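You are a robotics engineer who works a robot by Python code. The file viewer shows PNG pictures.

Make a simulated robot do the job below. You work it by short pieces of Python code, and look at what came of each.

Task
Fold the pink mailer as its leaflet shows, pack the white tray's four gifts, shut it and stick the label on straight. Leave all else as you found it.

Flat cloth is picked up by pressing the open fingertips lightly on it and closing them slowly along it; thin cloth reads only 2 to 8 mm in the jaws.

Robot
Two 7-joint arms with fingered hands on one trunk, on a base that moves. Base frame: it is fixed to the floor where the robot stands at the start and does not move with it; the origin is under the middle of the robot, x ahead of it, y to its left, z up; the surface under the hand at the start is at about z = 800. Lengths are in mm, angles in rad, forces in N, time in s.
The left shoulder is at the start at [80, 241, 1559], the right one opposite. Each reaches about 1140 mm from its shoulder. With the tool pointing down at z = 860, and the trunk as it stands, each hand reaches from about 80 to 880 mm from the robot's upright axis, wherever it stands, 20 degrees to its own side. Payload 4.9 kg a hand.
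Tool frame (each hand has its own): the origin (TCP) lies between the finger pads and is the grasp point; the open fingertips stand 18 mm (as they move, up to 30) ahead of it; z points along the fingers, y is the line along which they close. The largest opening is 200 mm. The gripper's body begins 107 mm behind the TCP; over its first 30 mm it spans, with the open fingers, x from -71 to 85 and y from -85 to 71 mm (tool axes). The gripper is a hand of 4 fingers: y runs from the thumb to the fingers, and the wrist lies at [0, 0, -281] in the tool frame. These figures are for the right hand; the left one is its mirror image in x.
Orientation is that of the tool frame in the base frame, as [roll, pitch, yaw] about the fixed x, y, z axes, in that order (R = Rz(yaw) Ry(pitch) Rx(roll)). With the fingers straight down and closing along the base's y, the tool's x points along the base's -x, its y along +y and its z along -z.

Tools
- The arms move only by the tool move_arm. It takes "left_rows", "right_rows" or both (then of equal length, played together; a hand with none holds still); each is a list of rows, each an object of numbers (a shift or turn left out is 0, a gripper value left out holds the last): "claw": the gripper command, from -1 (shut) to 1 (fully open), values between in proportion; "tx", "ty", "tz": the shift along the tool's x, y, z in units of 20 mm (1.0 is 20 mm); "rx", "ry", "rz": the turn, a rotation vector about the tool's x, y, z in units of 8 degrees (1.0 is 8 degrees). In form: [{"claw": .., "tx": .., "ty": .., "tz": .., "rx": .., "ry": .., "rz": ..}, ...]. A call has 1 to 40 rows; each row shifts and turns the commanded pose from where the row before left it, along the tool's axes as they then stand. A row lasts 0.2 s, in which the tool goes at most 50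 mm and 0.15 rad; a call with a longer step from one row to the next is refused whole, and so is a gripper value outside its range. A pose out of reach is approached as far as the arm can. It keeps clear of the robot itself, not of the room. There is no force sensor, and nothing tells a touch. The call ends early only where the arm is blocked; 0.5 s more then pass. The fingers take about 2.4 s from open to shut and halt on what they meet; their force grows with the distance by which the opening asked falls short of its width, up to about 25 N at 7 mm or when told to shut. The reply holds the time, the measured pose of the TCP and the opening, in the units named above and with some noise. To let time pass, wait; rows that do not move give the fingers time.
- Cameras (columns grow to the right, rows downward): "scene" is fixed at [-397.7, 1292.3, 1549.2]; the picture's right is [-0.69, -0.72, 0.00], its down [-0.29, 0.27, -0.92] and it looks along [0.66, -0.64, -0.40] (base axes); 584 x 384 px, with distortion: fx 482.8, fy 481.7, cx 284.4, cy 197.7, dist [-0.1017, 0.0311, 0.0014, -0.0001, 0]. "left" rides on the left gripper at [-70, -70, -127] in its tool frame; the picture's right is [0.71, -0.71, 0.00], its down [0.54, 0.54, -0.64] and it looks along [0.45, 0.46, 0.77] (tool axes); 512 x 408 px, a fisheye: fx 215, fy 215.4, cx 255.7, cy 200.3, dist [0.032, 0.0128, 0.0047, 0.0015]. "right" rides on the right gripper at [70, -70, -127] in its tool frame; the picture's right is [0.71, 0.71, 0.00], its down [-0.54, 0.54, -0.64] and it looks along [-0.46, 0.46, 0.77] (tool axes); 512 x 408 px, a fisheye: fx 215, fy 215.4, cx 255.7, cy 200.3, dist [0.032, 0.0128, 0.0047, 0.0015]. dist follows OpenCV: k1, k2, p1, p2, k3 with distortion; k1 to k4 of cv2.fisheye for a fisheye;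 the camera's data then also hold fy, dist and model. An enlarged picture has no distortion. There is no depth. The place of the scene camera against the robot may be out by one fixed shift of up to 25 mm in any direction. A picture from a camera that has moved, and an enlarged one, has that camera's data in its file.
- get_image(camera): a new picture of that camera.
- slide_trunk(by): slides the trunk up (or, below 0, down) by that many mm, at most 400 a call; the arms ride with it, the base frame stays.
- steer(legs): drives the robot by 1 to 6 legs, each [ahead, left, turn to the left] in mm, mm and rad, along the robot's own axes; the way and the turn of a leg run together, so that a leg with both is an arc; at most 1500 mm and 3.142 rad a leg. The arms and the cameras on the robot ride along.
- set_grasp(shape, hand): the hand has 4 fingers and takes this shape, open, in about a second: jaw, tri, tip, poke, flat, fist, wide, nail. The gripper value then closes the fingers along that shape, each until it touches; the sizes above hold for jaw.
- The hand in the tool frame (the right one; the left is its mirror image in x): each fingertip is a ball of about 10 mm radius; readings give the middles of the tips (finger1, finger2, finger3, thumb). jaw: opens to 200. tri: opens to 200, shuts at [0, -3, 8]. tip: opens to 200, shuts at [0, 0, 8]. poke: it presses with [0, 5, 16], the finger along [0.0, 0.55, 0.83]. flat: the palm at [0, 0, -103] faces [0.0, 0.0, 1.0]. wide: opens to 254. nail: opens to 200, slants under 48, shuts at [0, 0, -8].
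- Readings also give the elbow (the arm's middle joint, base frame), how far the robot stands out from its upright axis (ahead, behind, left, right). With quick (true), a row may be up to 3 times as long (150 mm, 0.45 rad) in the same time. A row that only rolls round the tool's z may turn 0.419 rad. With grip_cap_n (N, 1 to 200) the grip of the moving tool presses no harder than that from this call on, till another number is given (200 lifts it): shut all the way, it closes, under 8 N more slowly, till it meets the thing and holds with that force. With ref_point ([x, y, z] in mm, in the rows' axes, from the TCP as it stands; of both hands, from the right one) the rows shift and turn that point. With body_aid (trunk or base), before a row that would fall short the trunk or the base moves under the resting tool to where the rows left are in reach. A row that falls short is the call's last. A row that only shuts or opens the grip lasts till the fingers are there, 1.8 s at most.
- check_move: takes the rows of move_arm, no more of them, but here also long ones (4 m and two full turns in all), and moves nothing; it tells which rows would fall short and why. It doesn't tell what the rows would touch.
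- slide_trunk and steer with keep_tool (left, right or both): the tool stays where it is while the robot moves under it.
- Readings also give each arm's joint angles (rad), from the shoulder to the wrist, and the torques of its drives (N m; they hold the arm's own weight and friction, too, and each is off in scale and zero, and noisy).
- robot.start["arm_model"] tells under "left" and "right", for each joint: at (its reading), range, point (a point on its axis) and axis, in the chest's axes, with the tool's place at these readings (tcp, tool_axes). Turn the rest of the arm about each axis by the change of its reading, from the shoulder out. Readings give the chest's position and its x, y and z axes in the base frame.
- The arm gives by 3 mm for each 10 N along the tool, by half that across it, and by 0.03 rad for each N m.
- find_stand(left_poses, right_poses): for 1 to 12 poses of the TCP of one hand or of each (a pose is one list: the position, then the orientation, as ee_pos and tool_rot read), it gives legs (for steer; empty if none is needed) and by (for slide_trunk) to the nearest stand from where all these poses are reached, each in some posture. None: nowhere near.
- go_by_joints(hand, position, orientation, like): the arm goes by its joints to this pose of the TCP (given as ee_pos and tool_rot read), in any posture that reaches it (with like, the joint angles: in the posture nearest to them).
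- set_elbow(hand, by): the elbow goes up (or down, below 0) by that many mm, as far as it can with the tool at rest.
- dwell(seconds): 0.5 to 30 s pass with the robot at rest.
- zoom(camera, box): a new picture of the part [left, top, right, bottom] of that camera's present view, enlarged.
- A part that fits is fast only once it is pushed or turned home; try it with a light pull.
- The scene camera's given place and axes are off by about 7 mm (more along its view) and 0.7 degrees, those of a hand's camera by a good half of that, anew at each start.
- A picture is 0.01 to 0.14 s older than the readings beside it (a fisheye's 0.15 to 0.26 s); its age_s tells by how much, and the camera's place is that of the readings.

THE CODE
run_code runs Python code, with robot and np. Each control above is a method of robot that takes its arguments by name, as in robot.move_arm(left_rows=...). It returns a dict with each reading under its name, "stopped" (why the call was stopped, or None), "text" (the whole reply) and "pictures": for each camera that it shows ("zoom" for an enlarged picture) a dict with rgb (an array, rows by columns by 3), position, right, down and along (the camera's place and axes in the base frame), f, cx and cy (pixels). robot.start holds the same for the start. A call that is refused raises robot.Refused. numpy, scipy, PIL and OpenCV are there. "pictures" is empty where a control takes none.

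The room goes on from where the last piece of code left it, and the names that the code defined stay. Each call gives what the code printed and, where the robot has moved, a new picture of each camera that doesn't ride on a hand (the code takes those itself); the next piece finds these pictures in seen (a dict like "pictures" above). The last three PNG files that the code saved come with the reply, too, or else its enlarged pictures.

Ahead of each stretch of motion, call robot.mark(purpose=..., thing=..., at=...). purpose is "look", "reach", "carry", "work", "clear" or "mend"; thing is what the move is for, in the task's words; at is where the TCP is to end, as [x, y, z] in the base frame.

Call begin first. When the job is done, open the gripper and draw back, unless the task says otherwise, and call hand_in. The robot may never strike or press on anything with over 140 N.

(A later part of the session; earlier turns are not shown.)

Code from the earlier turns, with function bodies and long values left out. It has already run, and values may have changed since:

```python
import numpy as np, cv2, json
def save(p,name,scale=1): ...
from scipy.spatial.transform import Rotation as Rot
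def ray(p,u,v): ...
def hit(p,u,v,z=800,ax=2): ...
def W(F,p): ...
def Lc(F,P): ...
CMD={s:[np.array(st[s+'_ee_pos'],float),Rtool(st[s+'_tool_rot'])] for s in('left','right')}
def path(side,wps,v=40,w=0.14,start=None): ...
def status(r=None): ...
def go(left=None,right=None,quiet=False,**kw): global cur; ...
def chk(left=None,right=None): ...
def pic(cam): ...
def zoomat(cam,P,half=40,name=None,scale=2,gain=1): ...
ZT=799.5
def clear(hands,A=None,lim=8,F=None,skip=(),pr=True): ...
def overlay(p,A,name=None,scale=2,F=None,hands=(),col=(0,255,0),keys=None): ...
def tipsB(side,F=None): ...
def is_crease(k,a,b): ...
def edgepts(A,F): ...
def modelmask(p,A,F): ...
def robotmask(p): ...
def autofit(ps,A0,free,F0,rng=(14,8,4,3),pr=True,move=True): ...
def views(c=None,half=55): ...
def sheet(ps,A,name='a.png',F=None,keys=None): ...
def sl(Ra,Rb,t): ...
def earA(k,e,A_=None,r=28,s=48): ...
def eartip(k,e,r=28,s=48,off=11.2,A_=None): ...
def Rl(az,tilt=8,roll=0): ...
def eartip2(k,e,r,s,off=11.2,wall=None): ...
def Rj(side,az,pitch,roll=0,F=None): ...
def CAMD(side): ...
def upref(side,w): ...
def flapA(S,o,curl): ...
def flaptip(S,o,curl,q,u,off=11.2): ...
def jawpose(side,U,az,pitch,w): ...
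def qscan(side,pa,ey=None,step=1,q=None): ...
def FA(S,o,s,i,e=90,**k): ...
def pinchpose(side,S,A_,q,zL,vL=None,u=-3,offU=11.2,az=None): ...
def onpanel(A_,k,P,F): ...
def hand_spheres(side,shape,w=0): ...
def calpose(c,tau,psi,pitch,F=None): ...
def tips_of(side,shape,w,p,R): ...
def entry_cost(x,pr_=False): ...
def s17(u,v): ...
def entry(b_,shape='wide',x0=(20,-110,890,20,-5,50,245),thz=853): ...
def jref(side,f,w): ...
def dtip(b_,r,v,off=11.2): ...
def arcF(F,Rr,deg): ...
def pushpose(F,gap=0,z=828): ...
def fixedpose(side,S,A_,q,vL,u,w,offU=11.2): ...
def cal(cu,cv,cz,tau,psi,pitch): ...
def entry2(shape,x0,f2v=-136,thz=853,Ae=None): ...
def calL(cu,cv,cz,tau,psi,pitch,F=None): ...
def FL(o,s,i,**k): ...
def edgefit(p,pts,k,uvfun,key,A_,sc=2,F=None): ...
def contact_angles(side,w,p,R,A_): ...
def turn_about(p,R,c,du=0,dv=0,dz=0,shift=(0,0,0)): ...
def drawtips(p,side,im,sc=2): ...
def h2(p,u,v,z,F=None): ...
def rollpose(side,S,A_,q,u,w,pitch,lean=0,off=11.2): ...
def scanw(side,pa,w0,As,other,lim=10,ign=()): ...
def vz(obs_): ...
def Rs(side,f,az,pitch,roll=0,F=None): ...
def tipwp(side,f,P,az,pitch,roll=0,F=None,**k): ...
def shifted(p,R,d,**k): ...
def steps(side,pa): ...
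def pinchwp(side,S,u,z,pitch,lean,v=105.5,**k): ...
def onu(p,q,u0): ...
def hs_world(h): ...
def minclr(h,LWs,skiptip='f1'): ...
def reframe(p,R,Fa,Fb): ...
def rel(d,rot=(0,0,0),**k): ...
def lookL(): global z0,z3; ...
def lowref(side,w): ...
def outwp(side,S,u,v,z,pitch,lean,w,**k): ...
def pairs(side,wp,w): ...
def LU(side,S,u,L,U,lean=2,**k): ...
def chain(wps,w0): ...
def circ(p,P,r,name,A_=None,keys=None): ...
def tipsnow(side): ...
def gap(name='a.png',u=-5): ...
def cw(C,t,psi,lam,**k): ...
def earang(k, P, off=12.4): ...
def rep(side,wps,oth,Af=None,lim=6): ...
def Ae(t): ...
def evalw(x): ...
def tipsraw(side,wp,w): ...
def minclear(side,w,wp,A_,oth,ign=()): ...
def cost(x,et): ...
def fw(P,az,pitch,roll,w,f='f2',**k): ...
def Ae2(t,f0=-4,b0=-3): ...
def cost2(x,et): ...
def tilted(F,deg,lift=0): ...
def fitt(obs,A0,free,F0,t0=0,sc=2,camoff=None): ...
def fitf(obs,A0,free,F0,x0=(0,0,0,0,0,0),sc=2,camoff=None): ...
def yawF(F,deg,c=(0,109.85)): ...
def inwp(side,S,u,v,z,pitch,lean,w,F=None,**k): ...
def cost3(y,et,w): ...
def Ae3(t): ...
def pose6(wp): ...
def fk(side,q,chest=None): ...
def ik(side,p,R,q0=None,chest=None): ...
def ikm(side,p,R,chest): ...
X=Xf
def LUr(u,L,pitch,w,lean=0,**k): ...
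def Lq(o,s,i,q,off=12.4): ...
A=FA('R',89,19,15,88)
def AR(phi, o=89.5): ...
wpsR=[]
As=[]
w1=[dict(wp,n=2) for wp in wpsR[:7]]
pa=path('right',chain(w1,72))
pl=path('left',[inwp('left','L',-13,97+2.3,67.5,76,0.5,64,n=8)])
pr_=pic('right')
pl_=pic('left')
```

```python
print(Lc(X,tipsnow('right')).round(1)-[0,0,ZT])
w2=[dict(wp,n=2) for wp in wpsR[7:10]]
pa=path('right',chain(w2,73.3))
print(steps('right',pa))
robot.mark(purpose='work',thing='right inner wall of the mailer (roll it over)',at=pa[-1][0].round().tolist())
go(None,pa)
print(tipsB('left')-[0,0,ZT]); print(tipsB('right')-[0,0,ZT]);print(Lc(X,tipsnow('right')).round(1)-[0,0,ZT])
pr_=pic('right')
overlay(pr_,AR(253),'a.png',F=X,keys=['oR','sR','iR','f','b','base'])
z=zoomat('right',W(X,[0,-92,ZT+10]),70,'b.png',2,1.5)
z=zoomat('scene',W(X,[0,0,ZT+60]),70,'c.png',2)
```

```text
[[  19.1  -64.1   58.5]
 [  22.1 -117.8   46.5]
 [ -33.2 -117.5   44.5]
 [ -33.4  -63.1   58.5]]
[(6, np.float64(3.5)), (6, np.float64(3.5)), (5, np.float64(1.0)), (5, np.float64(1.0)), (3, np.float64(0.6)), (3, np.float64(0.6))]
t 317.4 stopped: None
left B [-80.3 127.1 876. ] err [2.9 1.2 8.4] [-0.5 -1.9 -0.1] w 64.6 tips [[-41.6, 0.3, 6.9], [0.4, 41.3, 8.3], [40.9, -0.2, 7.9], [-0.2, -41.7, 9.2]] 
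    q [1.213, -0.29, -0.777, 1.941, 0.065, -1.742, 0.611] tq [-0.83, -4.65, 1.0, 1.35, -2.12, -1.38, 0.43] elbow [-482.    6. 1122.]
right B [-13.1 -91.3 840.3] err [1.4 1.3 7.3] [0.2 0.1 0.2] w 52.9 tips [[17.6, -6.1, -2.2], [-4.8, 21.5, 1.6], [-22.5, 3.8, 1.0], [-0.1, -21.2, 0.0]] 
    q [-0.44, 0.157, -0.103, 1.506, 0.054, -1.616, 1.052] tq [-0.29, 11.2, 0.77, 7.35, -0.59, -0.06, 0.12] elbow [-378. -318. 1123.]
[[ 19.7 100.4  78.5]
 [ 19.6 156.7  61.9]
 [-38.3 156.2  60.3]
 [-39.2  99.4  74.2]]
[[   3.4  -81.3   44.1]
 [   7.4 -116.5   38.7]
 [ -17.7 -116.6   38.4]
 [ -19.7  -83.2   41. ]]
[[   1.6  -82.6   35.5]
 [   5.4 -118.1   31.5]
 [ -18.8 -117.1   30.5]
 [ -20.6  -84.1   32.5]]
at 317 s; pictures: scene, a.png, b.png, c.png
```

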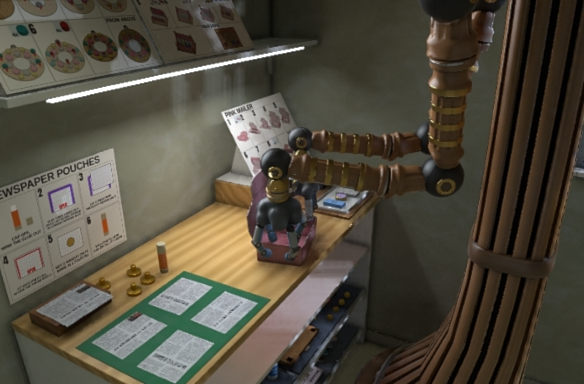

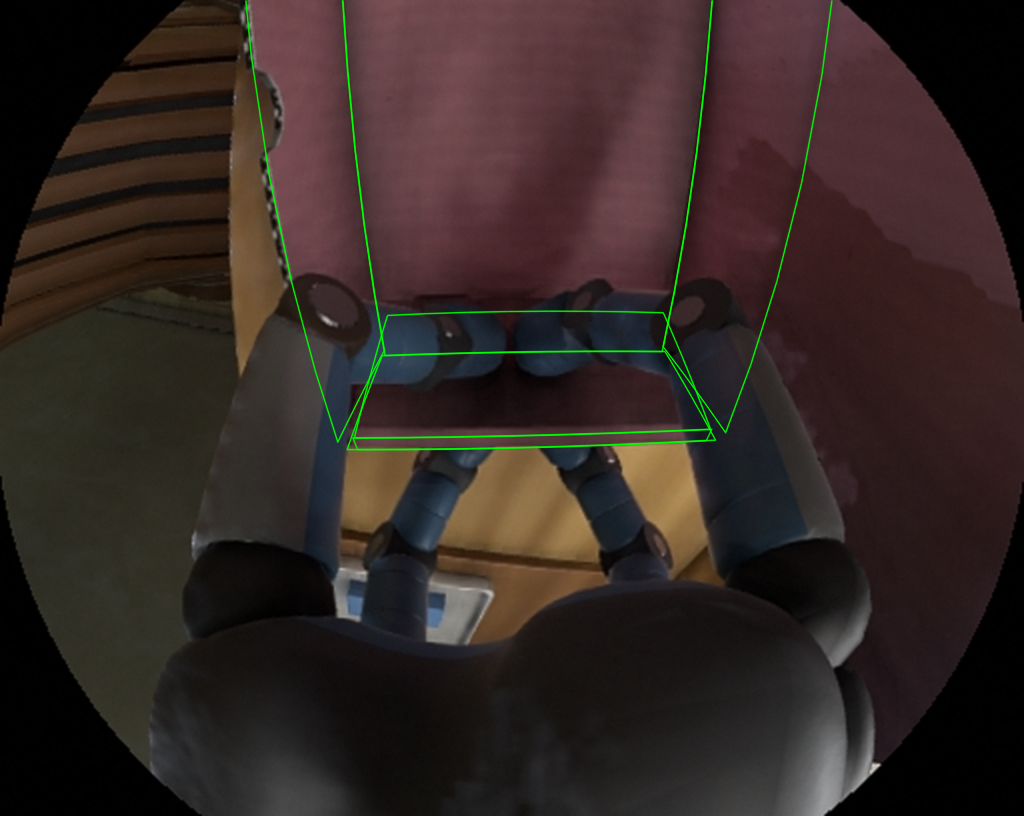

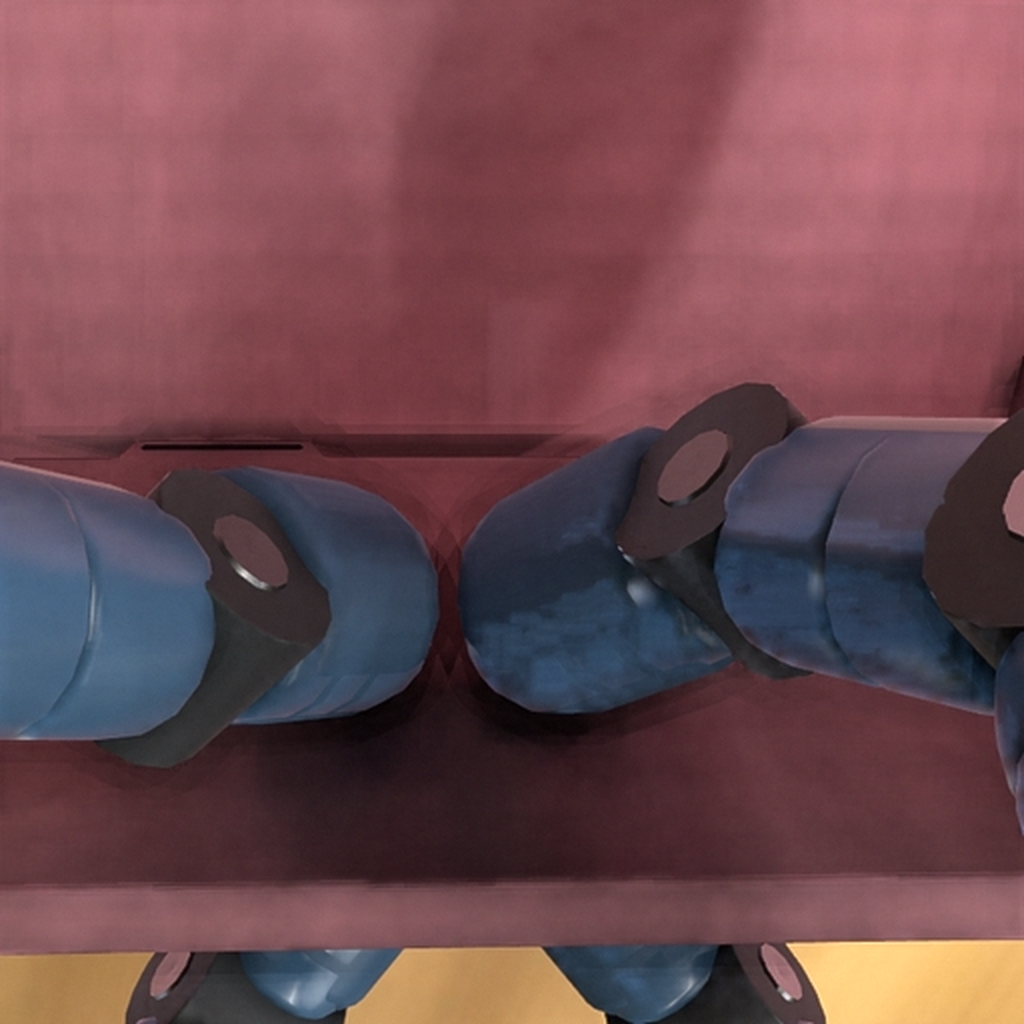

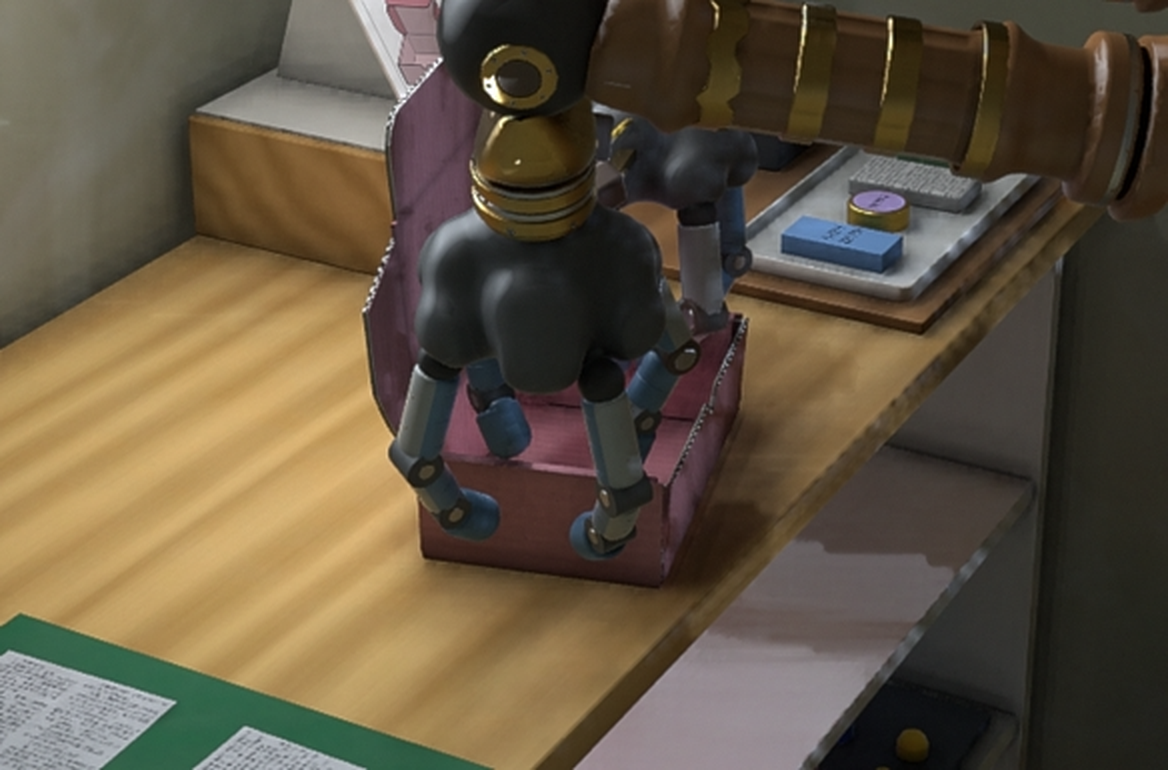

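```python
wp=LU('right','R',-6,(119.8,26.5),(89,27.5),lean=2); wp['g']=0; wp['n']=4
print(Lc(X,wp['p'])-[0,0,ZT], Lc(X,CMD['right'][0])-[0,0,ZT])
pa=path('right',chain([wp,dict(n=2)],43))
robot.mark(purpose='work',thing='right inner wall of the mailer (press it out against the ears)',at=pa[-1][0].round().tolist())
go(None,pa)
print(tipsB('left')-[0,0,ZT]); print(tipsB('right')-[0,0,ZT]);print(Lc(X,tipsnow('right')).round(1)-[0,0,ZT])
pr_=pic('right')
overlay(pr_,AR(270),'a.png',F=X,keys=['oR','sR','iR','f','b','base'])
z=zoomat('right',W(X,[0,-92,ZT+10]),70,'b.png',2,1.5)
z=zoomat('scene',W(X,[0,0,ZT+60]),70,'c.png',2)
```

```text
[  -6.29649868 -104.65960347   34.99061136] [ -6.31381392 -98.90918797  33.48645479]
t 318.8 stopped: None
left B [-80.6 127.7 876.1] err [2.7 1.8 8.5] [-0.6 -2.1  0. ] w 64.4 tips [[-41.6, -0.4, 7.7], [0.4, 41.3, 8.3], [40.9, -0.2, 7.9], [-0.2, -41.7, 9.2]] 
    q [1.213, -0.291, -0.775, 1.944, 0.065, -1.742, 0.609] tq [-1.14, -4.61, 1.03, 0.68, -2.02, -1.29, 0.46] elbow [-480.    6. 1120.]
right B [-12.4 -94.2 840. ] err [0.6 4.  5.5] [0.7 0.3 0. ] w 52.9 tips [[16.8, -7.2, -2.1], [-4.1, 20.9, 0.7], [-21.2, 3.1, 0.6], [-0.4, -21.8, -0.6]] 
    q [-0.436, 0.157, -0.101, 1.506, 0.052, -1.62, 1.049] tq [4.36, 10.66, 4.54, 7.29, -3.12, -1.28, -0.01] elbow [-375. -321. 1121.]
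[[ 19.2 100.4  78.1]
 [ 19.6 157.3  62.1]
 [-38.4 156.7  60.3]
 [-39.2 100.   74.2]]
[[   2.   -84.2   43.6]
 [   7.2 -118.6   39.4]
 [ -17.4 -118.1   38.7]
 [ -20.4  -85.9   41.3]]
[[   0.6  -87.9   36.5]
 [   5.8 -123.    33.5]
 [ -19.2 -121.6   31.5]
 [ -21.5  -89.4   33.5]]
at 319 s; pictures: scene, a.png, b.png, c.png
```

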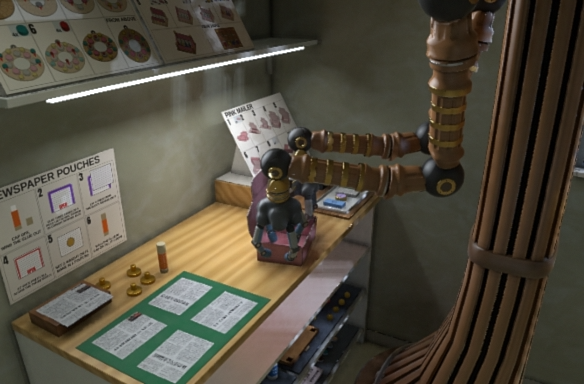

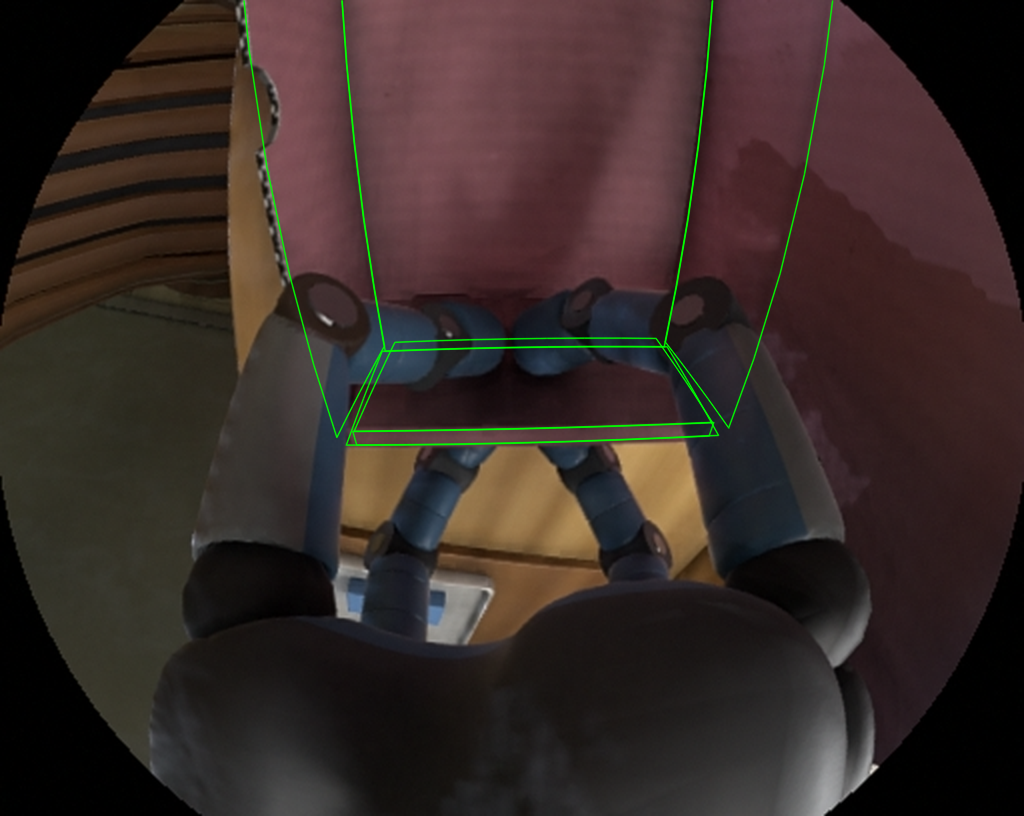

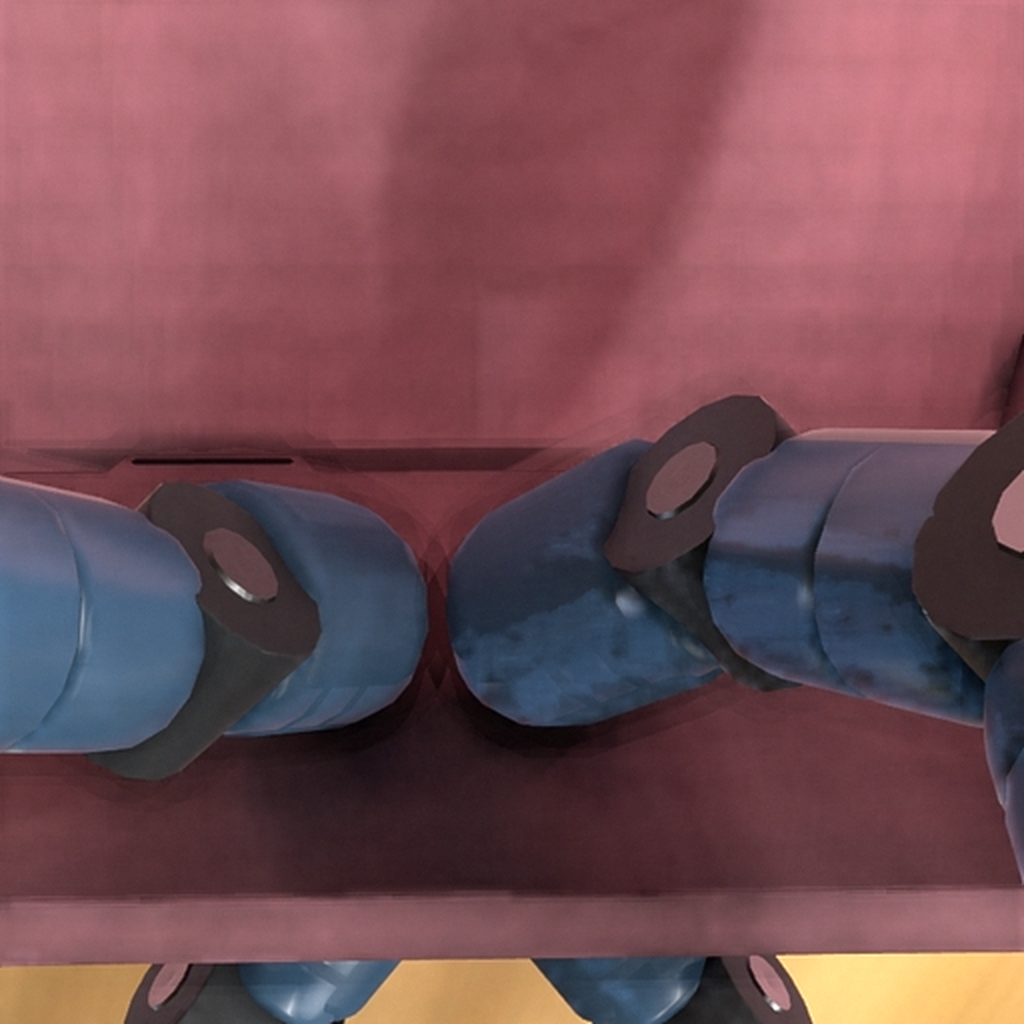

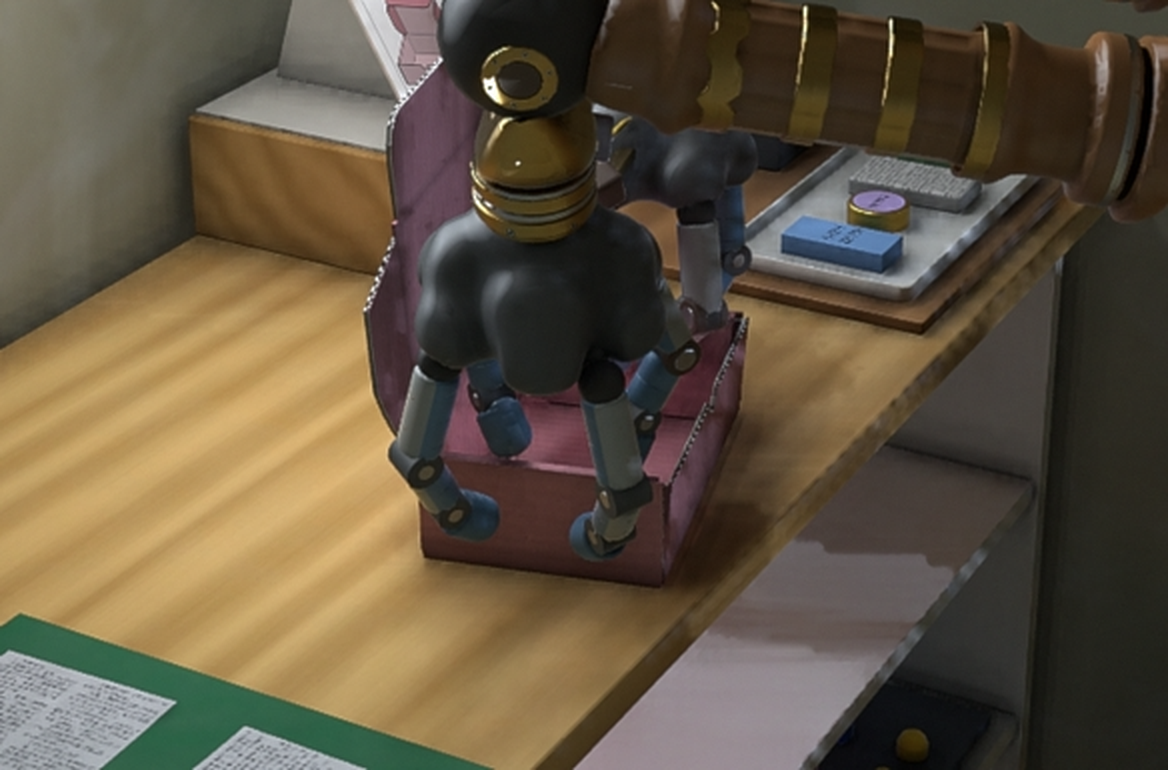

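```python
zs=zoomat('scene',W(X,[-25,-90,ZT+40]),24,'c.png',2,1.4)
z1=zoomat('right',W(X,[-45,-80,ZT+15]),40,'a.png',2,1.8)
z2=zoomat('right',W(X,[45,-80,ZT+15]),40,'b.png',2,2.2)
```

```text
at 319 s; pictures: c.png, a.png, b.png
```

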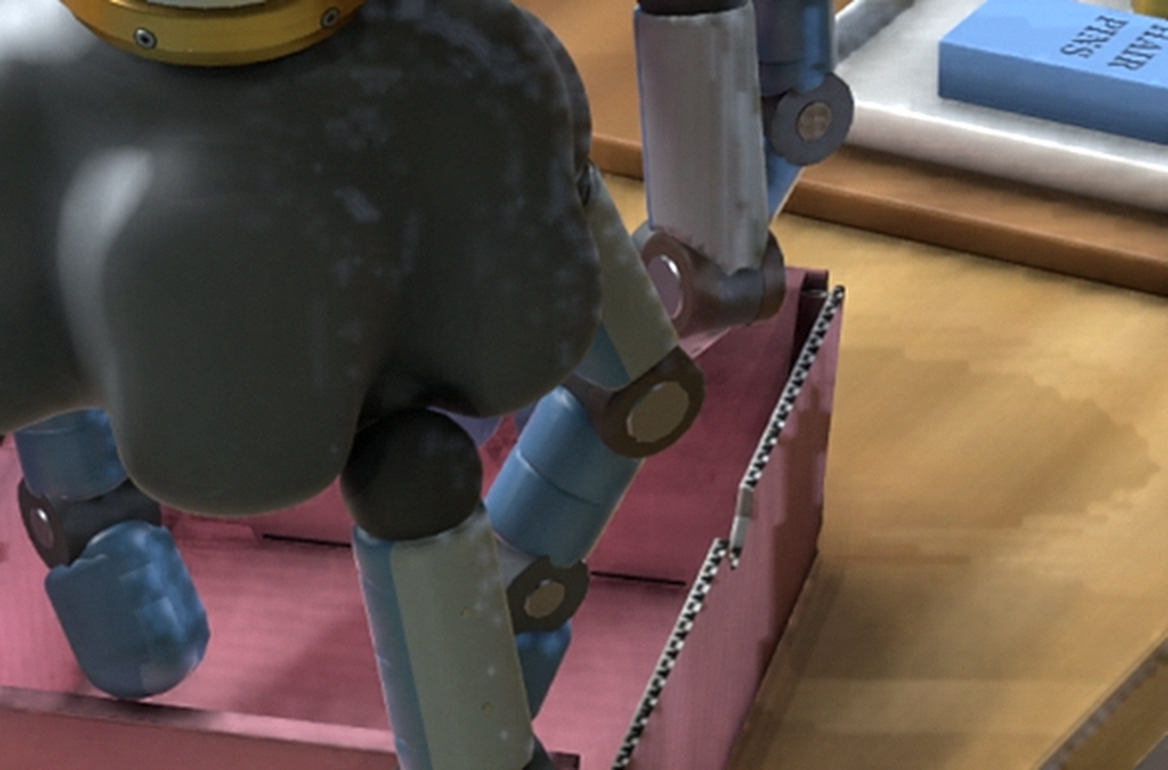

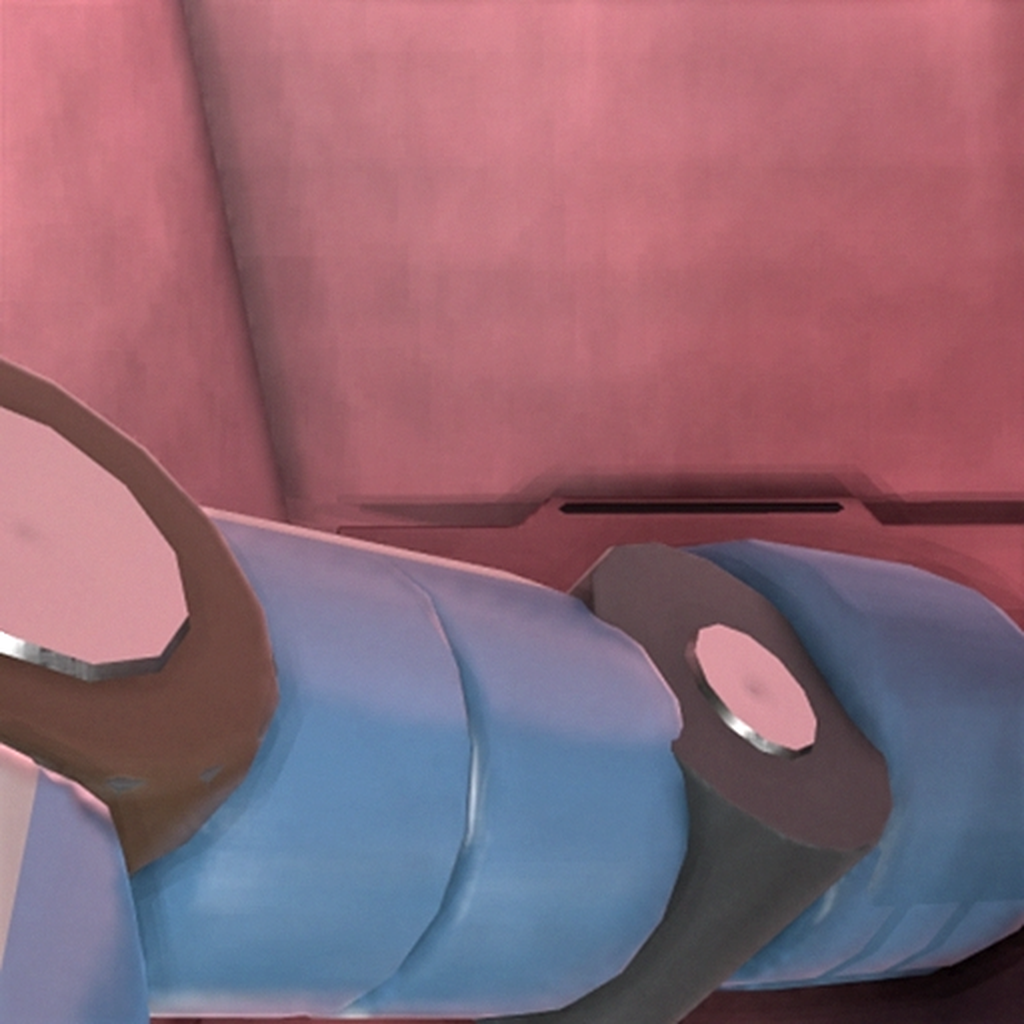

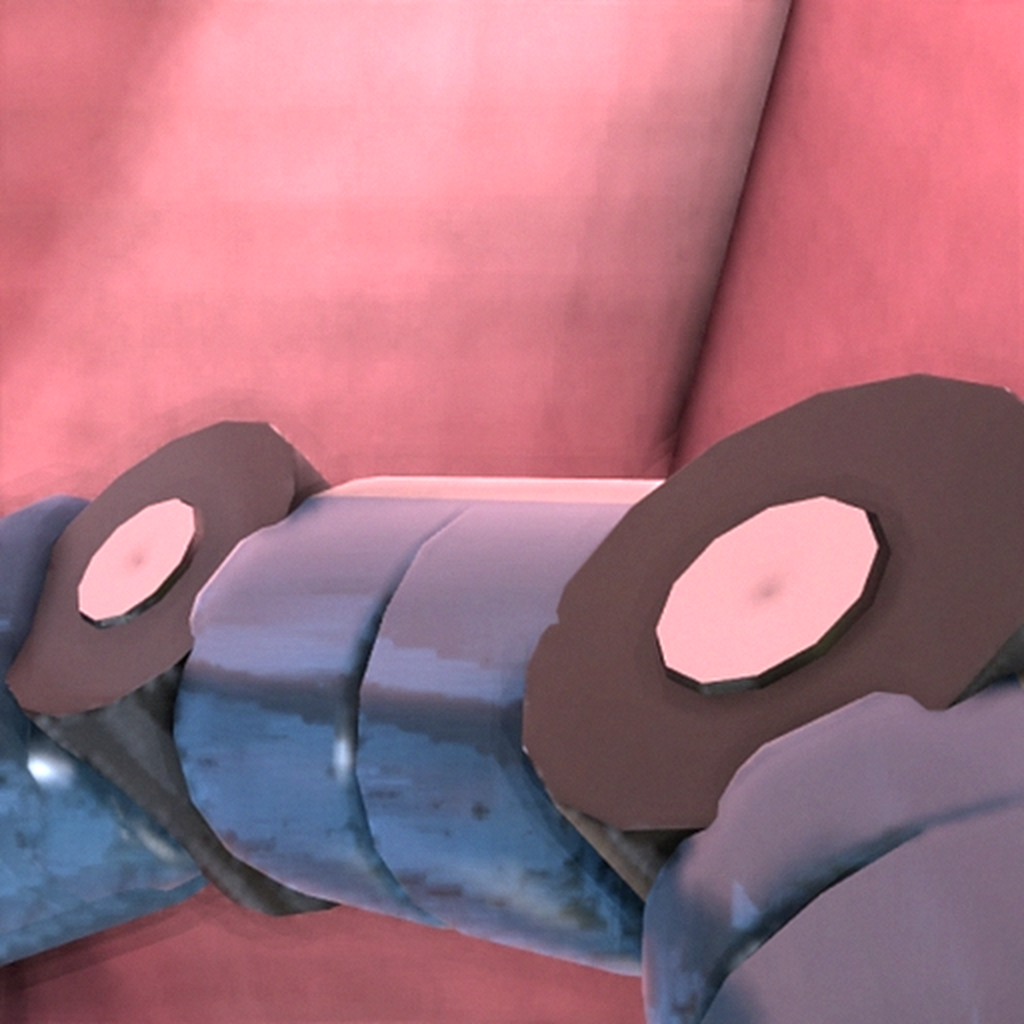

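```python
def px(u,v,sc=2): return ((u+.5)/sc-.5,(v+.5)/sc-.5)
def tri2(obs):
    M=np.zeros((3,3));b=np.zeros(3)
    for p,uv in obs:
        d=ray(p,*px(*uv)); Q=np.eye(3)-np.outer(d,d); M+=Q; b+=Q@p['position']
    P=np.linalg.solve(M,b)
    return (Lc(X,P)-[0,0,ZT]).round(1),[round(float(np.linalg.norm(np.cross(ray(p,*px(*uv)),P-p['position']))),1) for p,uv in obs]
print('stripe',tri2([(zs,(686,584)),(z1,(560,508))]))
for z in (2.3,4,6,8):
    print(z,[(Lc(X,hit(z1,*px(*q),ZT+z))-[0,0,ZT]).round(1) for q in [(556,498),(848,498),(338,527)]], (Lc(X,hit(zs,*px(686,584),ZT+z))-[0,0,ZT]).round(1))
print('floor crease front',(Lc(X,hit(z1,*px(290,490),ZT+2.3))-[0,0,ZT]).round(1),(Lc(X,hit(z1,*px(188,10),ZT+2.3))-[0,0,ZT]).round(1))
print('floor crease back',(Lc(X,hit(z2,*px(672,460),ZT+2.3))-[0,0,ZT]).round(1),(Lc(X,hit(z2,*px(790,5),ZT+2.3))-[0,0,ZT]).round(1))
```

```text
stripe (array([-47. , -81.6,   3.4]), [0.1, 0.1])
2.3 [array([-47.3, -81.2,   2.3]), array([-26.2, -81.5,   2.3]), array([-63.4, -83.1,   2.3])] [-46.6 -83.8   2.3]
4 [array([-47. , -80.4,   4. ]), array([-26. , -80.8,   4. ]), array([-62.9, -82.4,   4. ])] [-47.2 -80.6   4. ]
6 [array([-46.6, -79.6,   6. ]), array([-25.9, -79.9,   6. ]), array([-62.3, -81.5,   6. ])] [-47.9 -76.9   6. ]
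8 [array([-46.2, -78.7,   8. ]), array([-25.7, -79. ,   8. ]), array([-61.7, -80.6,   8. ])] [-48.7 -73.1   8. ]
floor crease front [-66.3 -80.2   2.3] [-66.2 -47.8   2.3]
floor crease back [ 64.1 -77.8   2.3] [ 64.4 -45.7   2.3]
at 319 s; pictures: none, as the robot has not moved
```

```python
p0,R0=CMD['right']
pa=path('right',[dict(p=p0+[0,0,8.5]+X['R']@[0,1,0],R=R0,n=3,g=0),dict(n=2)])
robot.mark(purpose='mend',thing='right inner wall of the mailer (free its tabs from the floor)',at=pa[-1][0].round().tolist())
go(None,pa)
def look_r(phi=270):
    global pr_,z1
    print(tipsB('left')-[0,0,ZT]); print(tipsB('right')-[0,0,ZT])
    pr_=pic('right')
    overlay(pr_,AR(phi),'a.png',F=X,keys=['oR','sR','iR','f','b','base'])
    z1=zoomat('right',W(X,[0,-92,ZT+10]),70,'b.png',2,1.5)
    return zoomat('scene',W(X,[-25,-90,ZT+40]),24,'c.png',2,1.4)
zs=look_r()
```

```text
t 319.9 stopped: None
left B [-80.8 127.1 876. ] err [2.4 1.2 8.4] [-0.6 -2.  -0.1] w 64.6 tips [[-41.9, -0.4, 8.5], [0.4, 41.3, 8.3], [40.9, -0.2, 7.9], [-0.2, -41.7, 9.2]] 
    q [1.213, -0.293, -0.771, 1.946, 0.065, -1.744, 0.606] tq [-2.12, -3.87, 0.6, 1.14, -1.83, -0.79, 0.56] elbow [-483.    5. 1121.]
right B [-12.8 -94.2 840.9] err [ 0.4  3.  -2.1] [ 0.4  0.3 -0.1] w 52.4 tips [[16.8, -7.2, -2.1], [-4.3, 20.0, 0.4], [-21.3, 3.9, 1.2], [-0.4, -21.8, -0.6]] 
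    q [-0.438, 0.155, -0.103, 1.515, 0.047, -1.627, 1.054] tq [2.29, 17.7, 2.84, 14.29, -1.85, -1.2, -0.04] elbow [-377. -323. 1124.]
[[ 19.   99.5  77.3]
 [ 19.2 156.8  61.9]
 [-38.8 156.3  60.2]
 [-39.6  99.6  74.2]]
[[   1.7  -84.    44.4]
 [   6.  -118.1   40.6]
 [ -17.4 -118.6   39.1]
 [ -20.8  -85.7   42.1]]
at 320 s; pictures: scene, a.png, b.png, c.png
```

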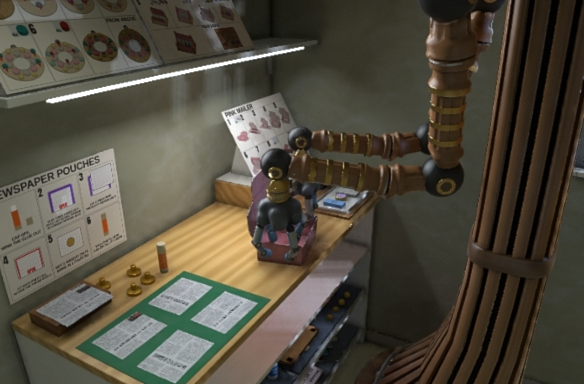

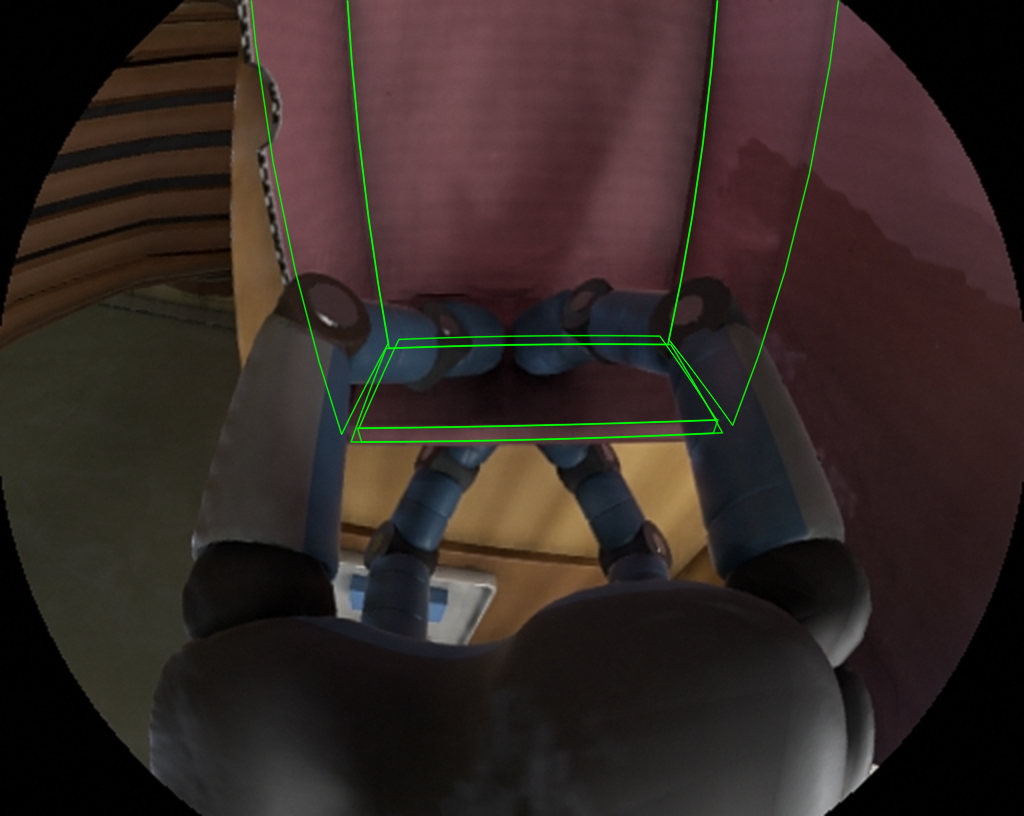

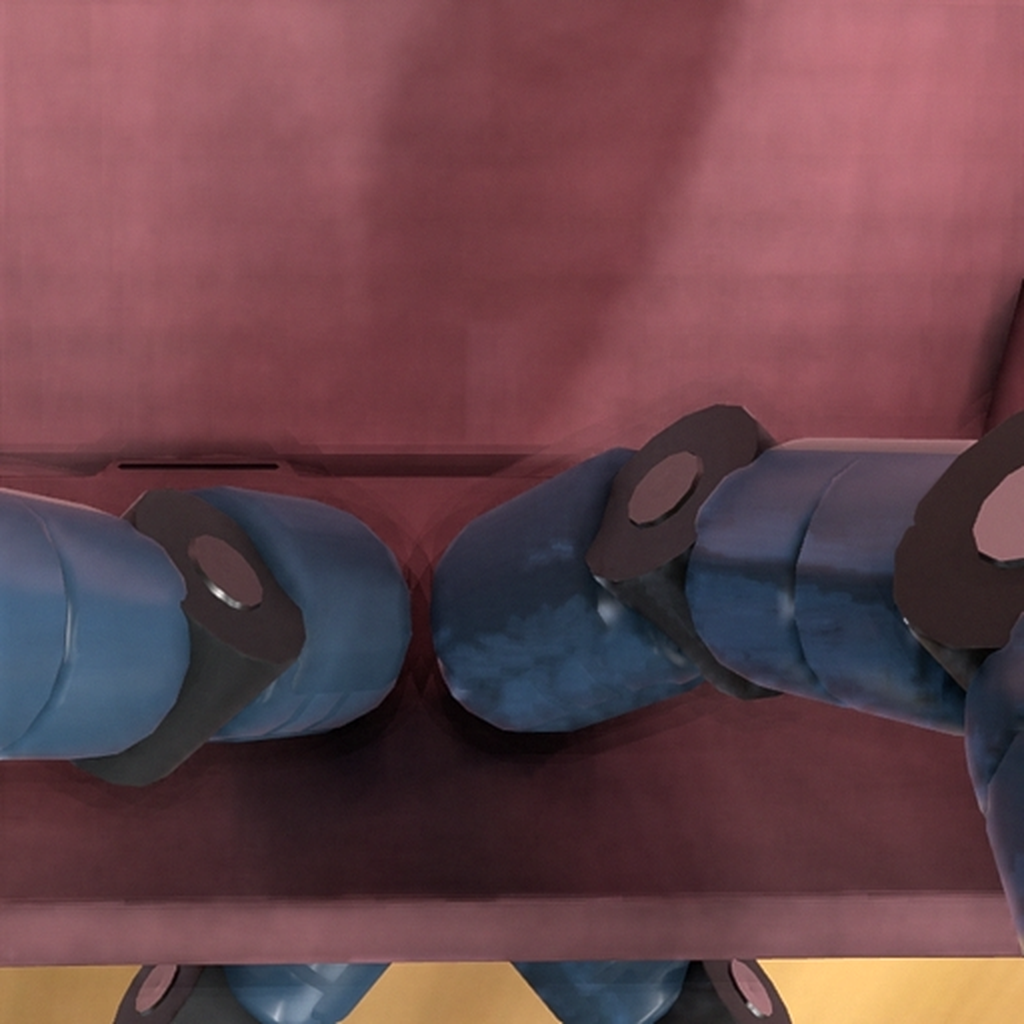

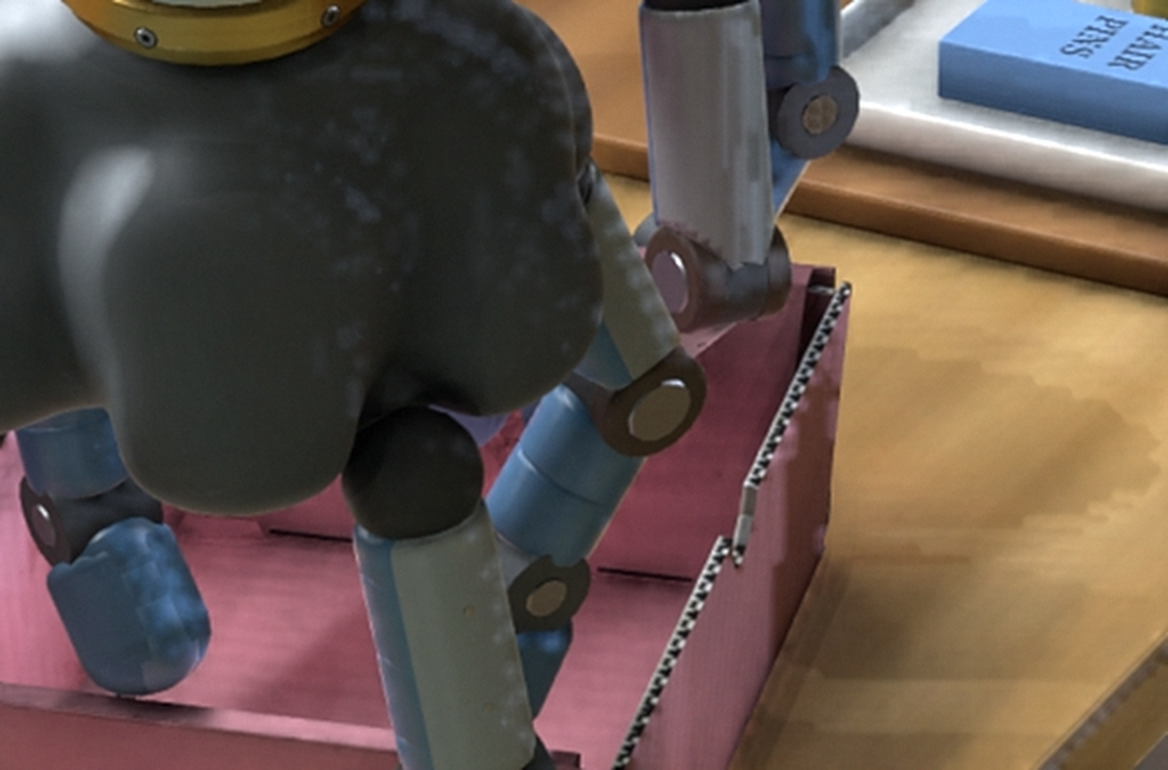

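```python
def rotX(axis,deg): return Rot.from_rotvec(X['R']@np.array(axis,float)*np.radians(deg)).as_matrix()
p0,R0=CMD['right']
pa=path('right',[dict(p=p0+[0,0,-2.5],R=rotX([1,0,0],15)@R0,n=5,g=0),dict(n=1)])
chk(None,pa)
robot.mark(purpose='mend',thing='right inner wall of the mailer (free its tabs from the floor)',at=pa[-1][0].round().tolist())
go(None,pa)
zs=look_r()
```

```text
every row is in reach
right fingertips at the last pose, as now bent (base frame): [[597.0, 282.0, 846.0], [618.0, 257.0, 835.0], [598.0, 245.0, 833.0], [578.0, 269.0, 843.0]]
t 321.4 stopped: None
left B [-80.8 125.3 876.6] err [ 2.4 -0.5  9. ] [-0.5 -2.  -0.2] w 64.6 tips [[-41.4, 0.5, 7.9], [0.4, 41.3, 8.3], [40.9, -0.2, 7.9], [-0.2, -41.7, 9.2]] 
    q [1.211, -0.293, -0.771, 1.946, 0.065, -1.742, 0.604] tq [-1.33, -4.53, 0.79, 1.4, -1.97, -0.64, 0.59] elbow [-483.    5. 1121.]
right B [-12.1 -97.8 842.1] err [ 1.1 -0.6  1.6] [-0.7 -0.3 -0.1] w 50.6 tips [[16.0, -7.3, -1.2], [-5.0, 19.1, -1.2], [-19.9, 4.0, 0.2], [-0.5, -24.2, 2.6]] 
    q [-0.37, 0.124, -0.031, 1.525, 0.276, -1.576, 0.925] tq [0.26, 17.53, 0.96, 13.97, 0.19, -0.1, 0.11] elbow [-385. -336. 1120.]
[[ 18.7  98.8  78.2]
 [ 18.8 155.1  62.6]
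 [-39.2 154.7  60.8]
 [-40.2  97.9  74.7]]
[[   0.7  -89.1   48.5]
 [   4.5 -121.4   39.4]
 [ -16.6 -120.6   37.3]
 [ -22.7  -87.6   44.1]]
at 321 s; pictures: scene, a.png, b.png, c.png
```

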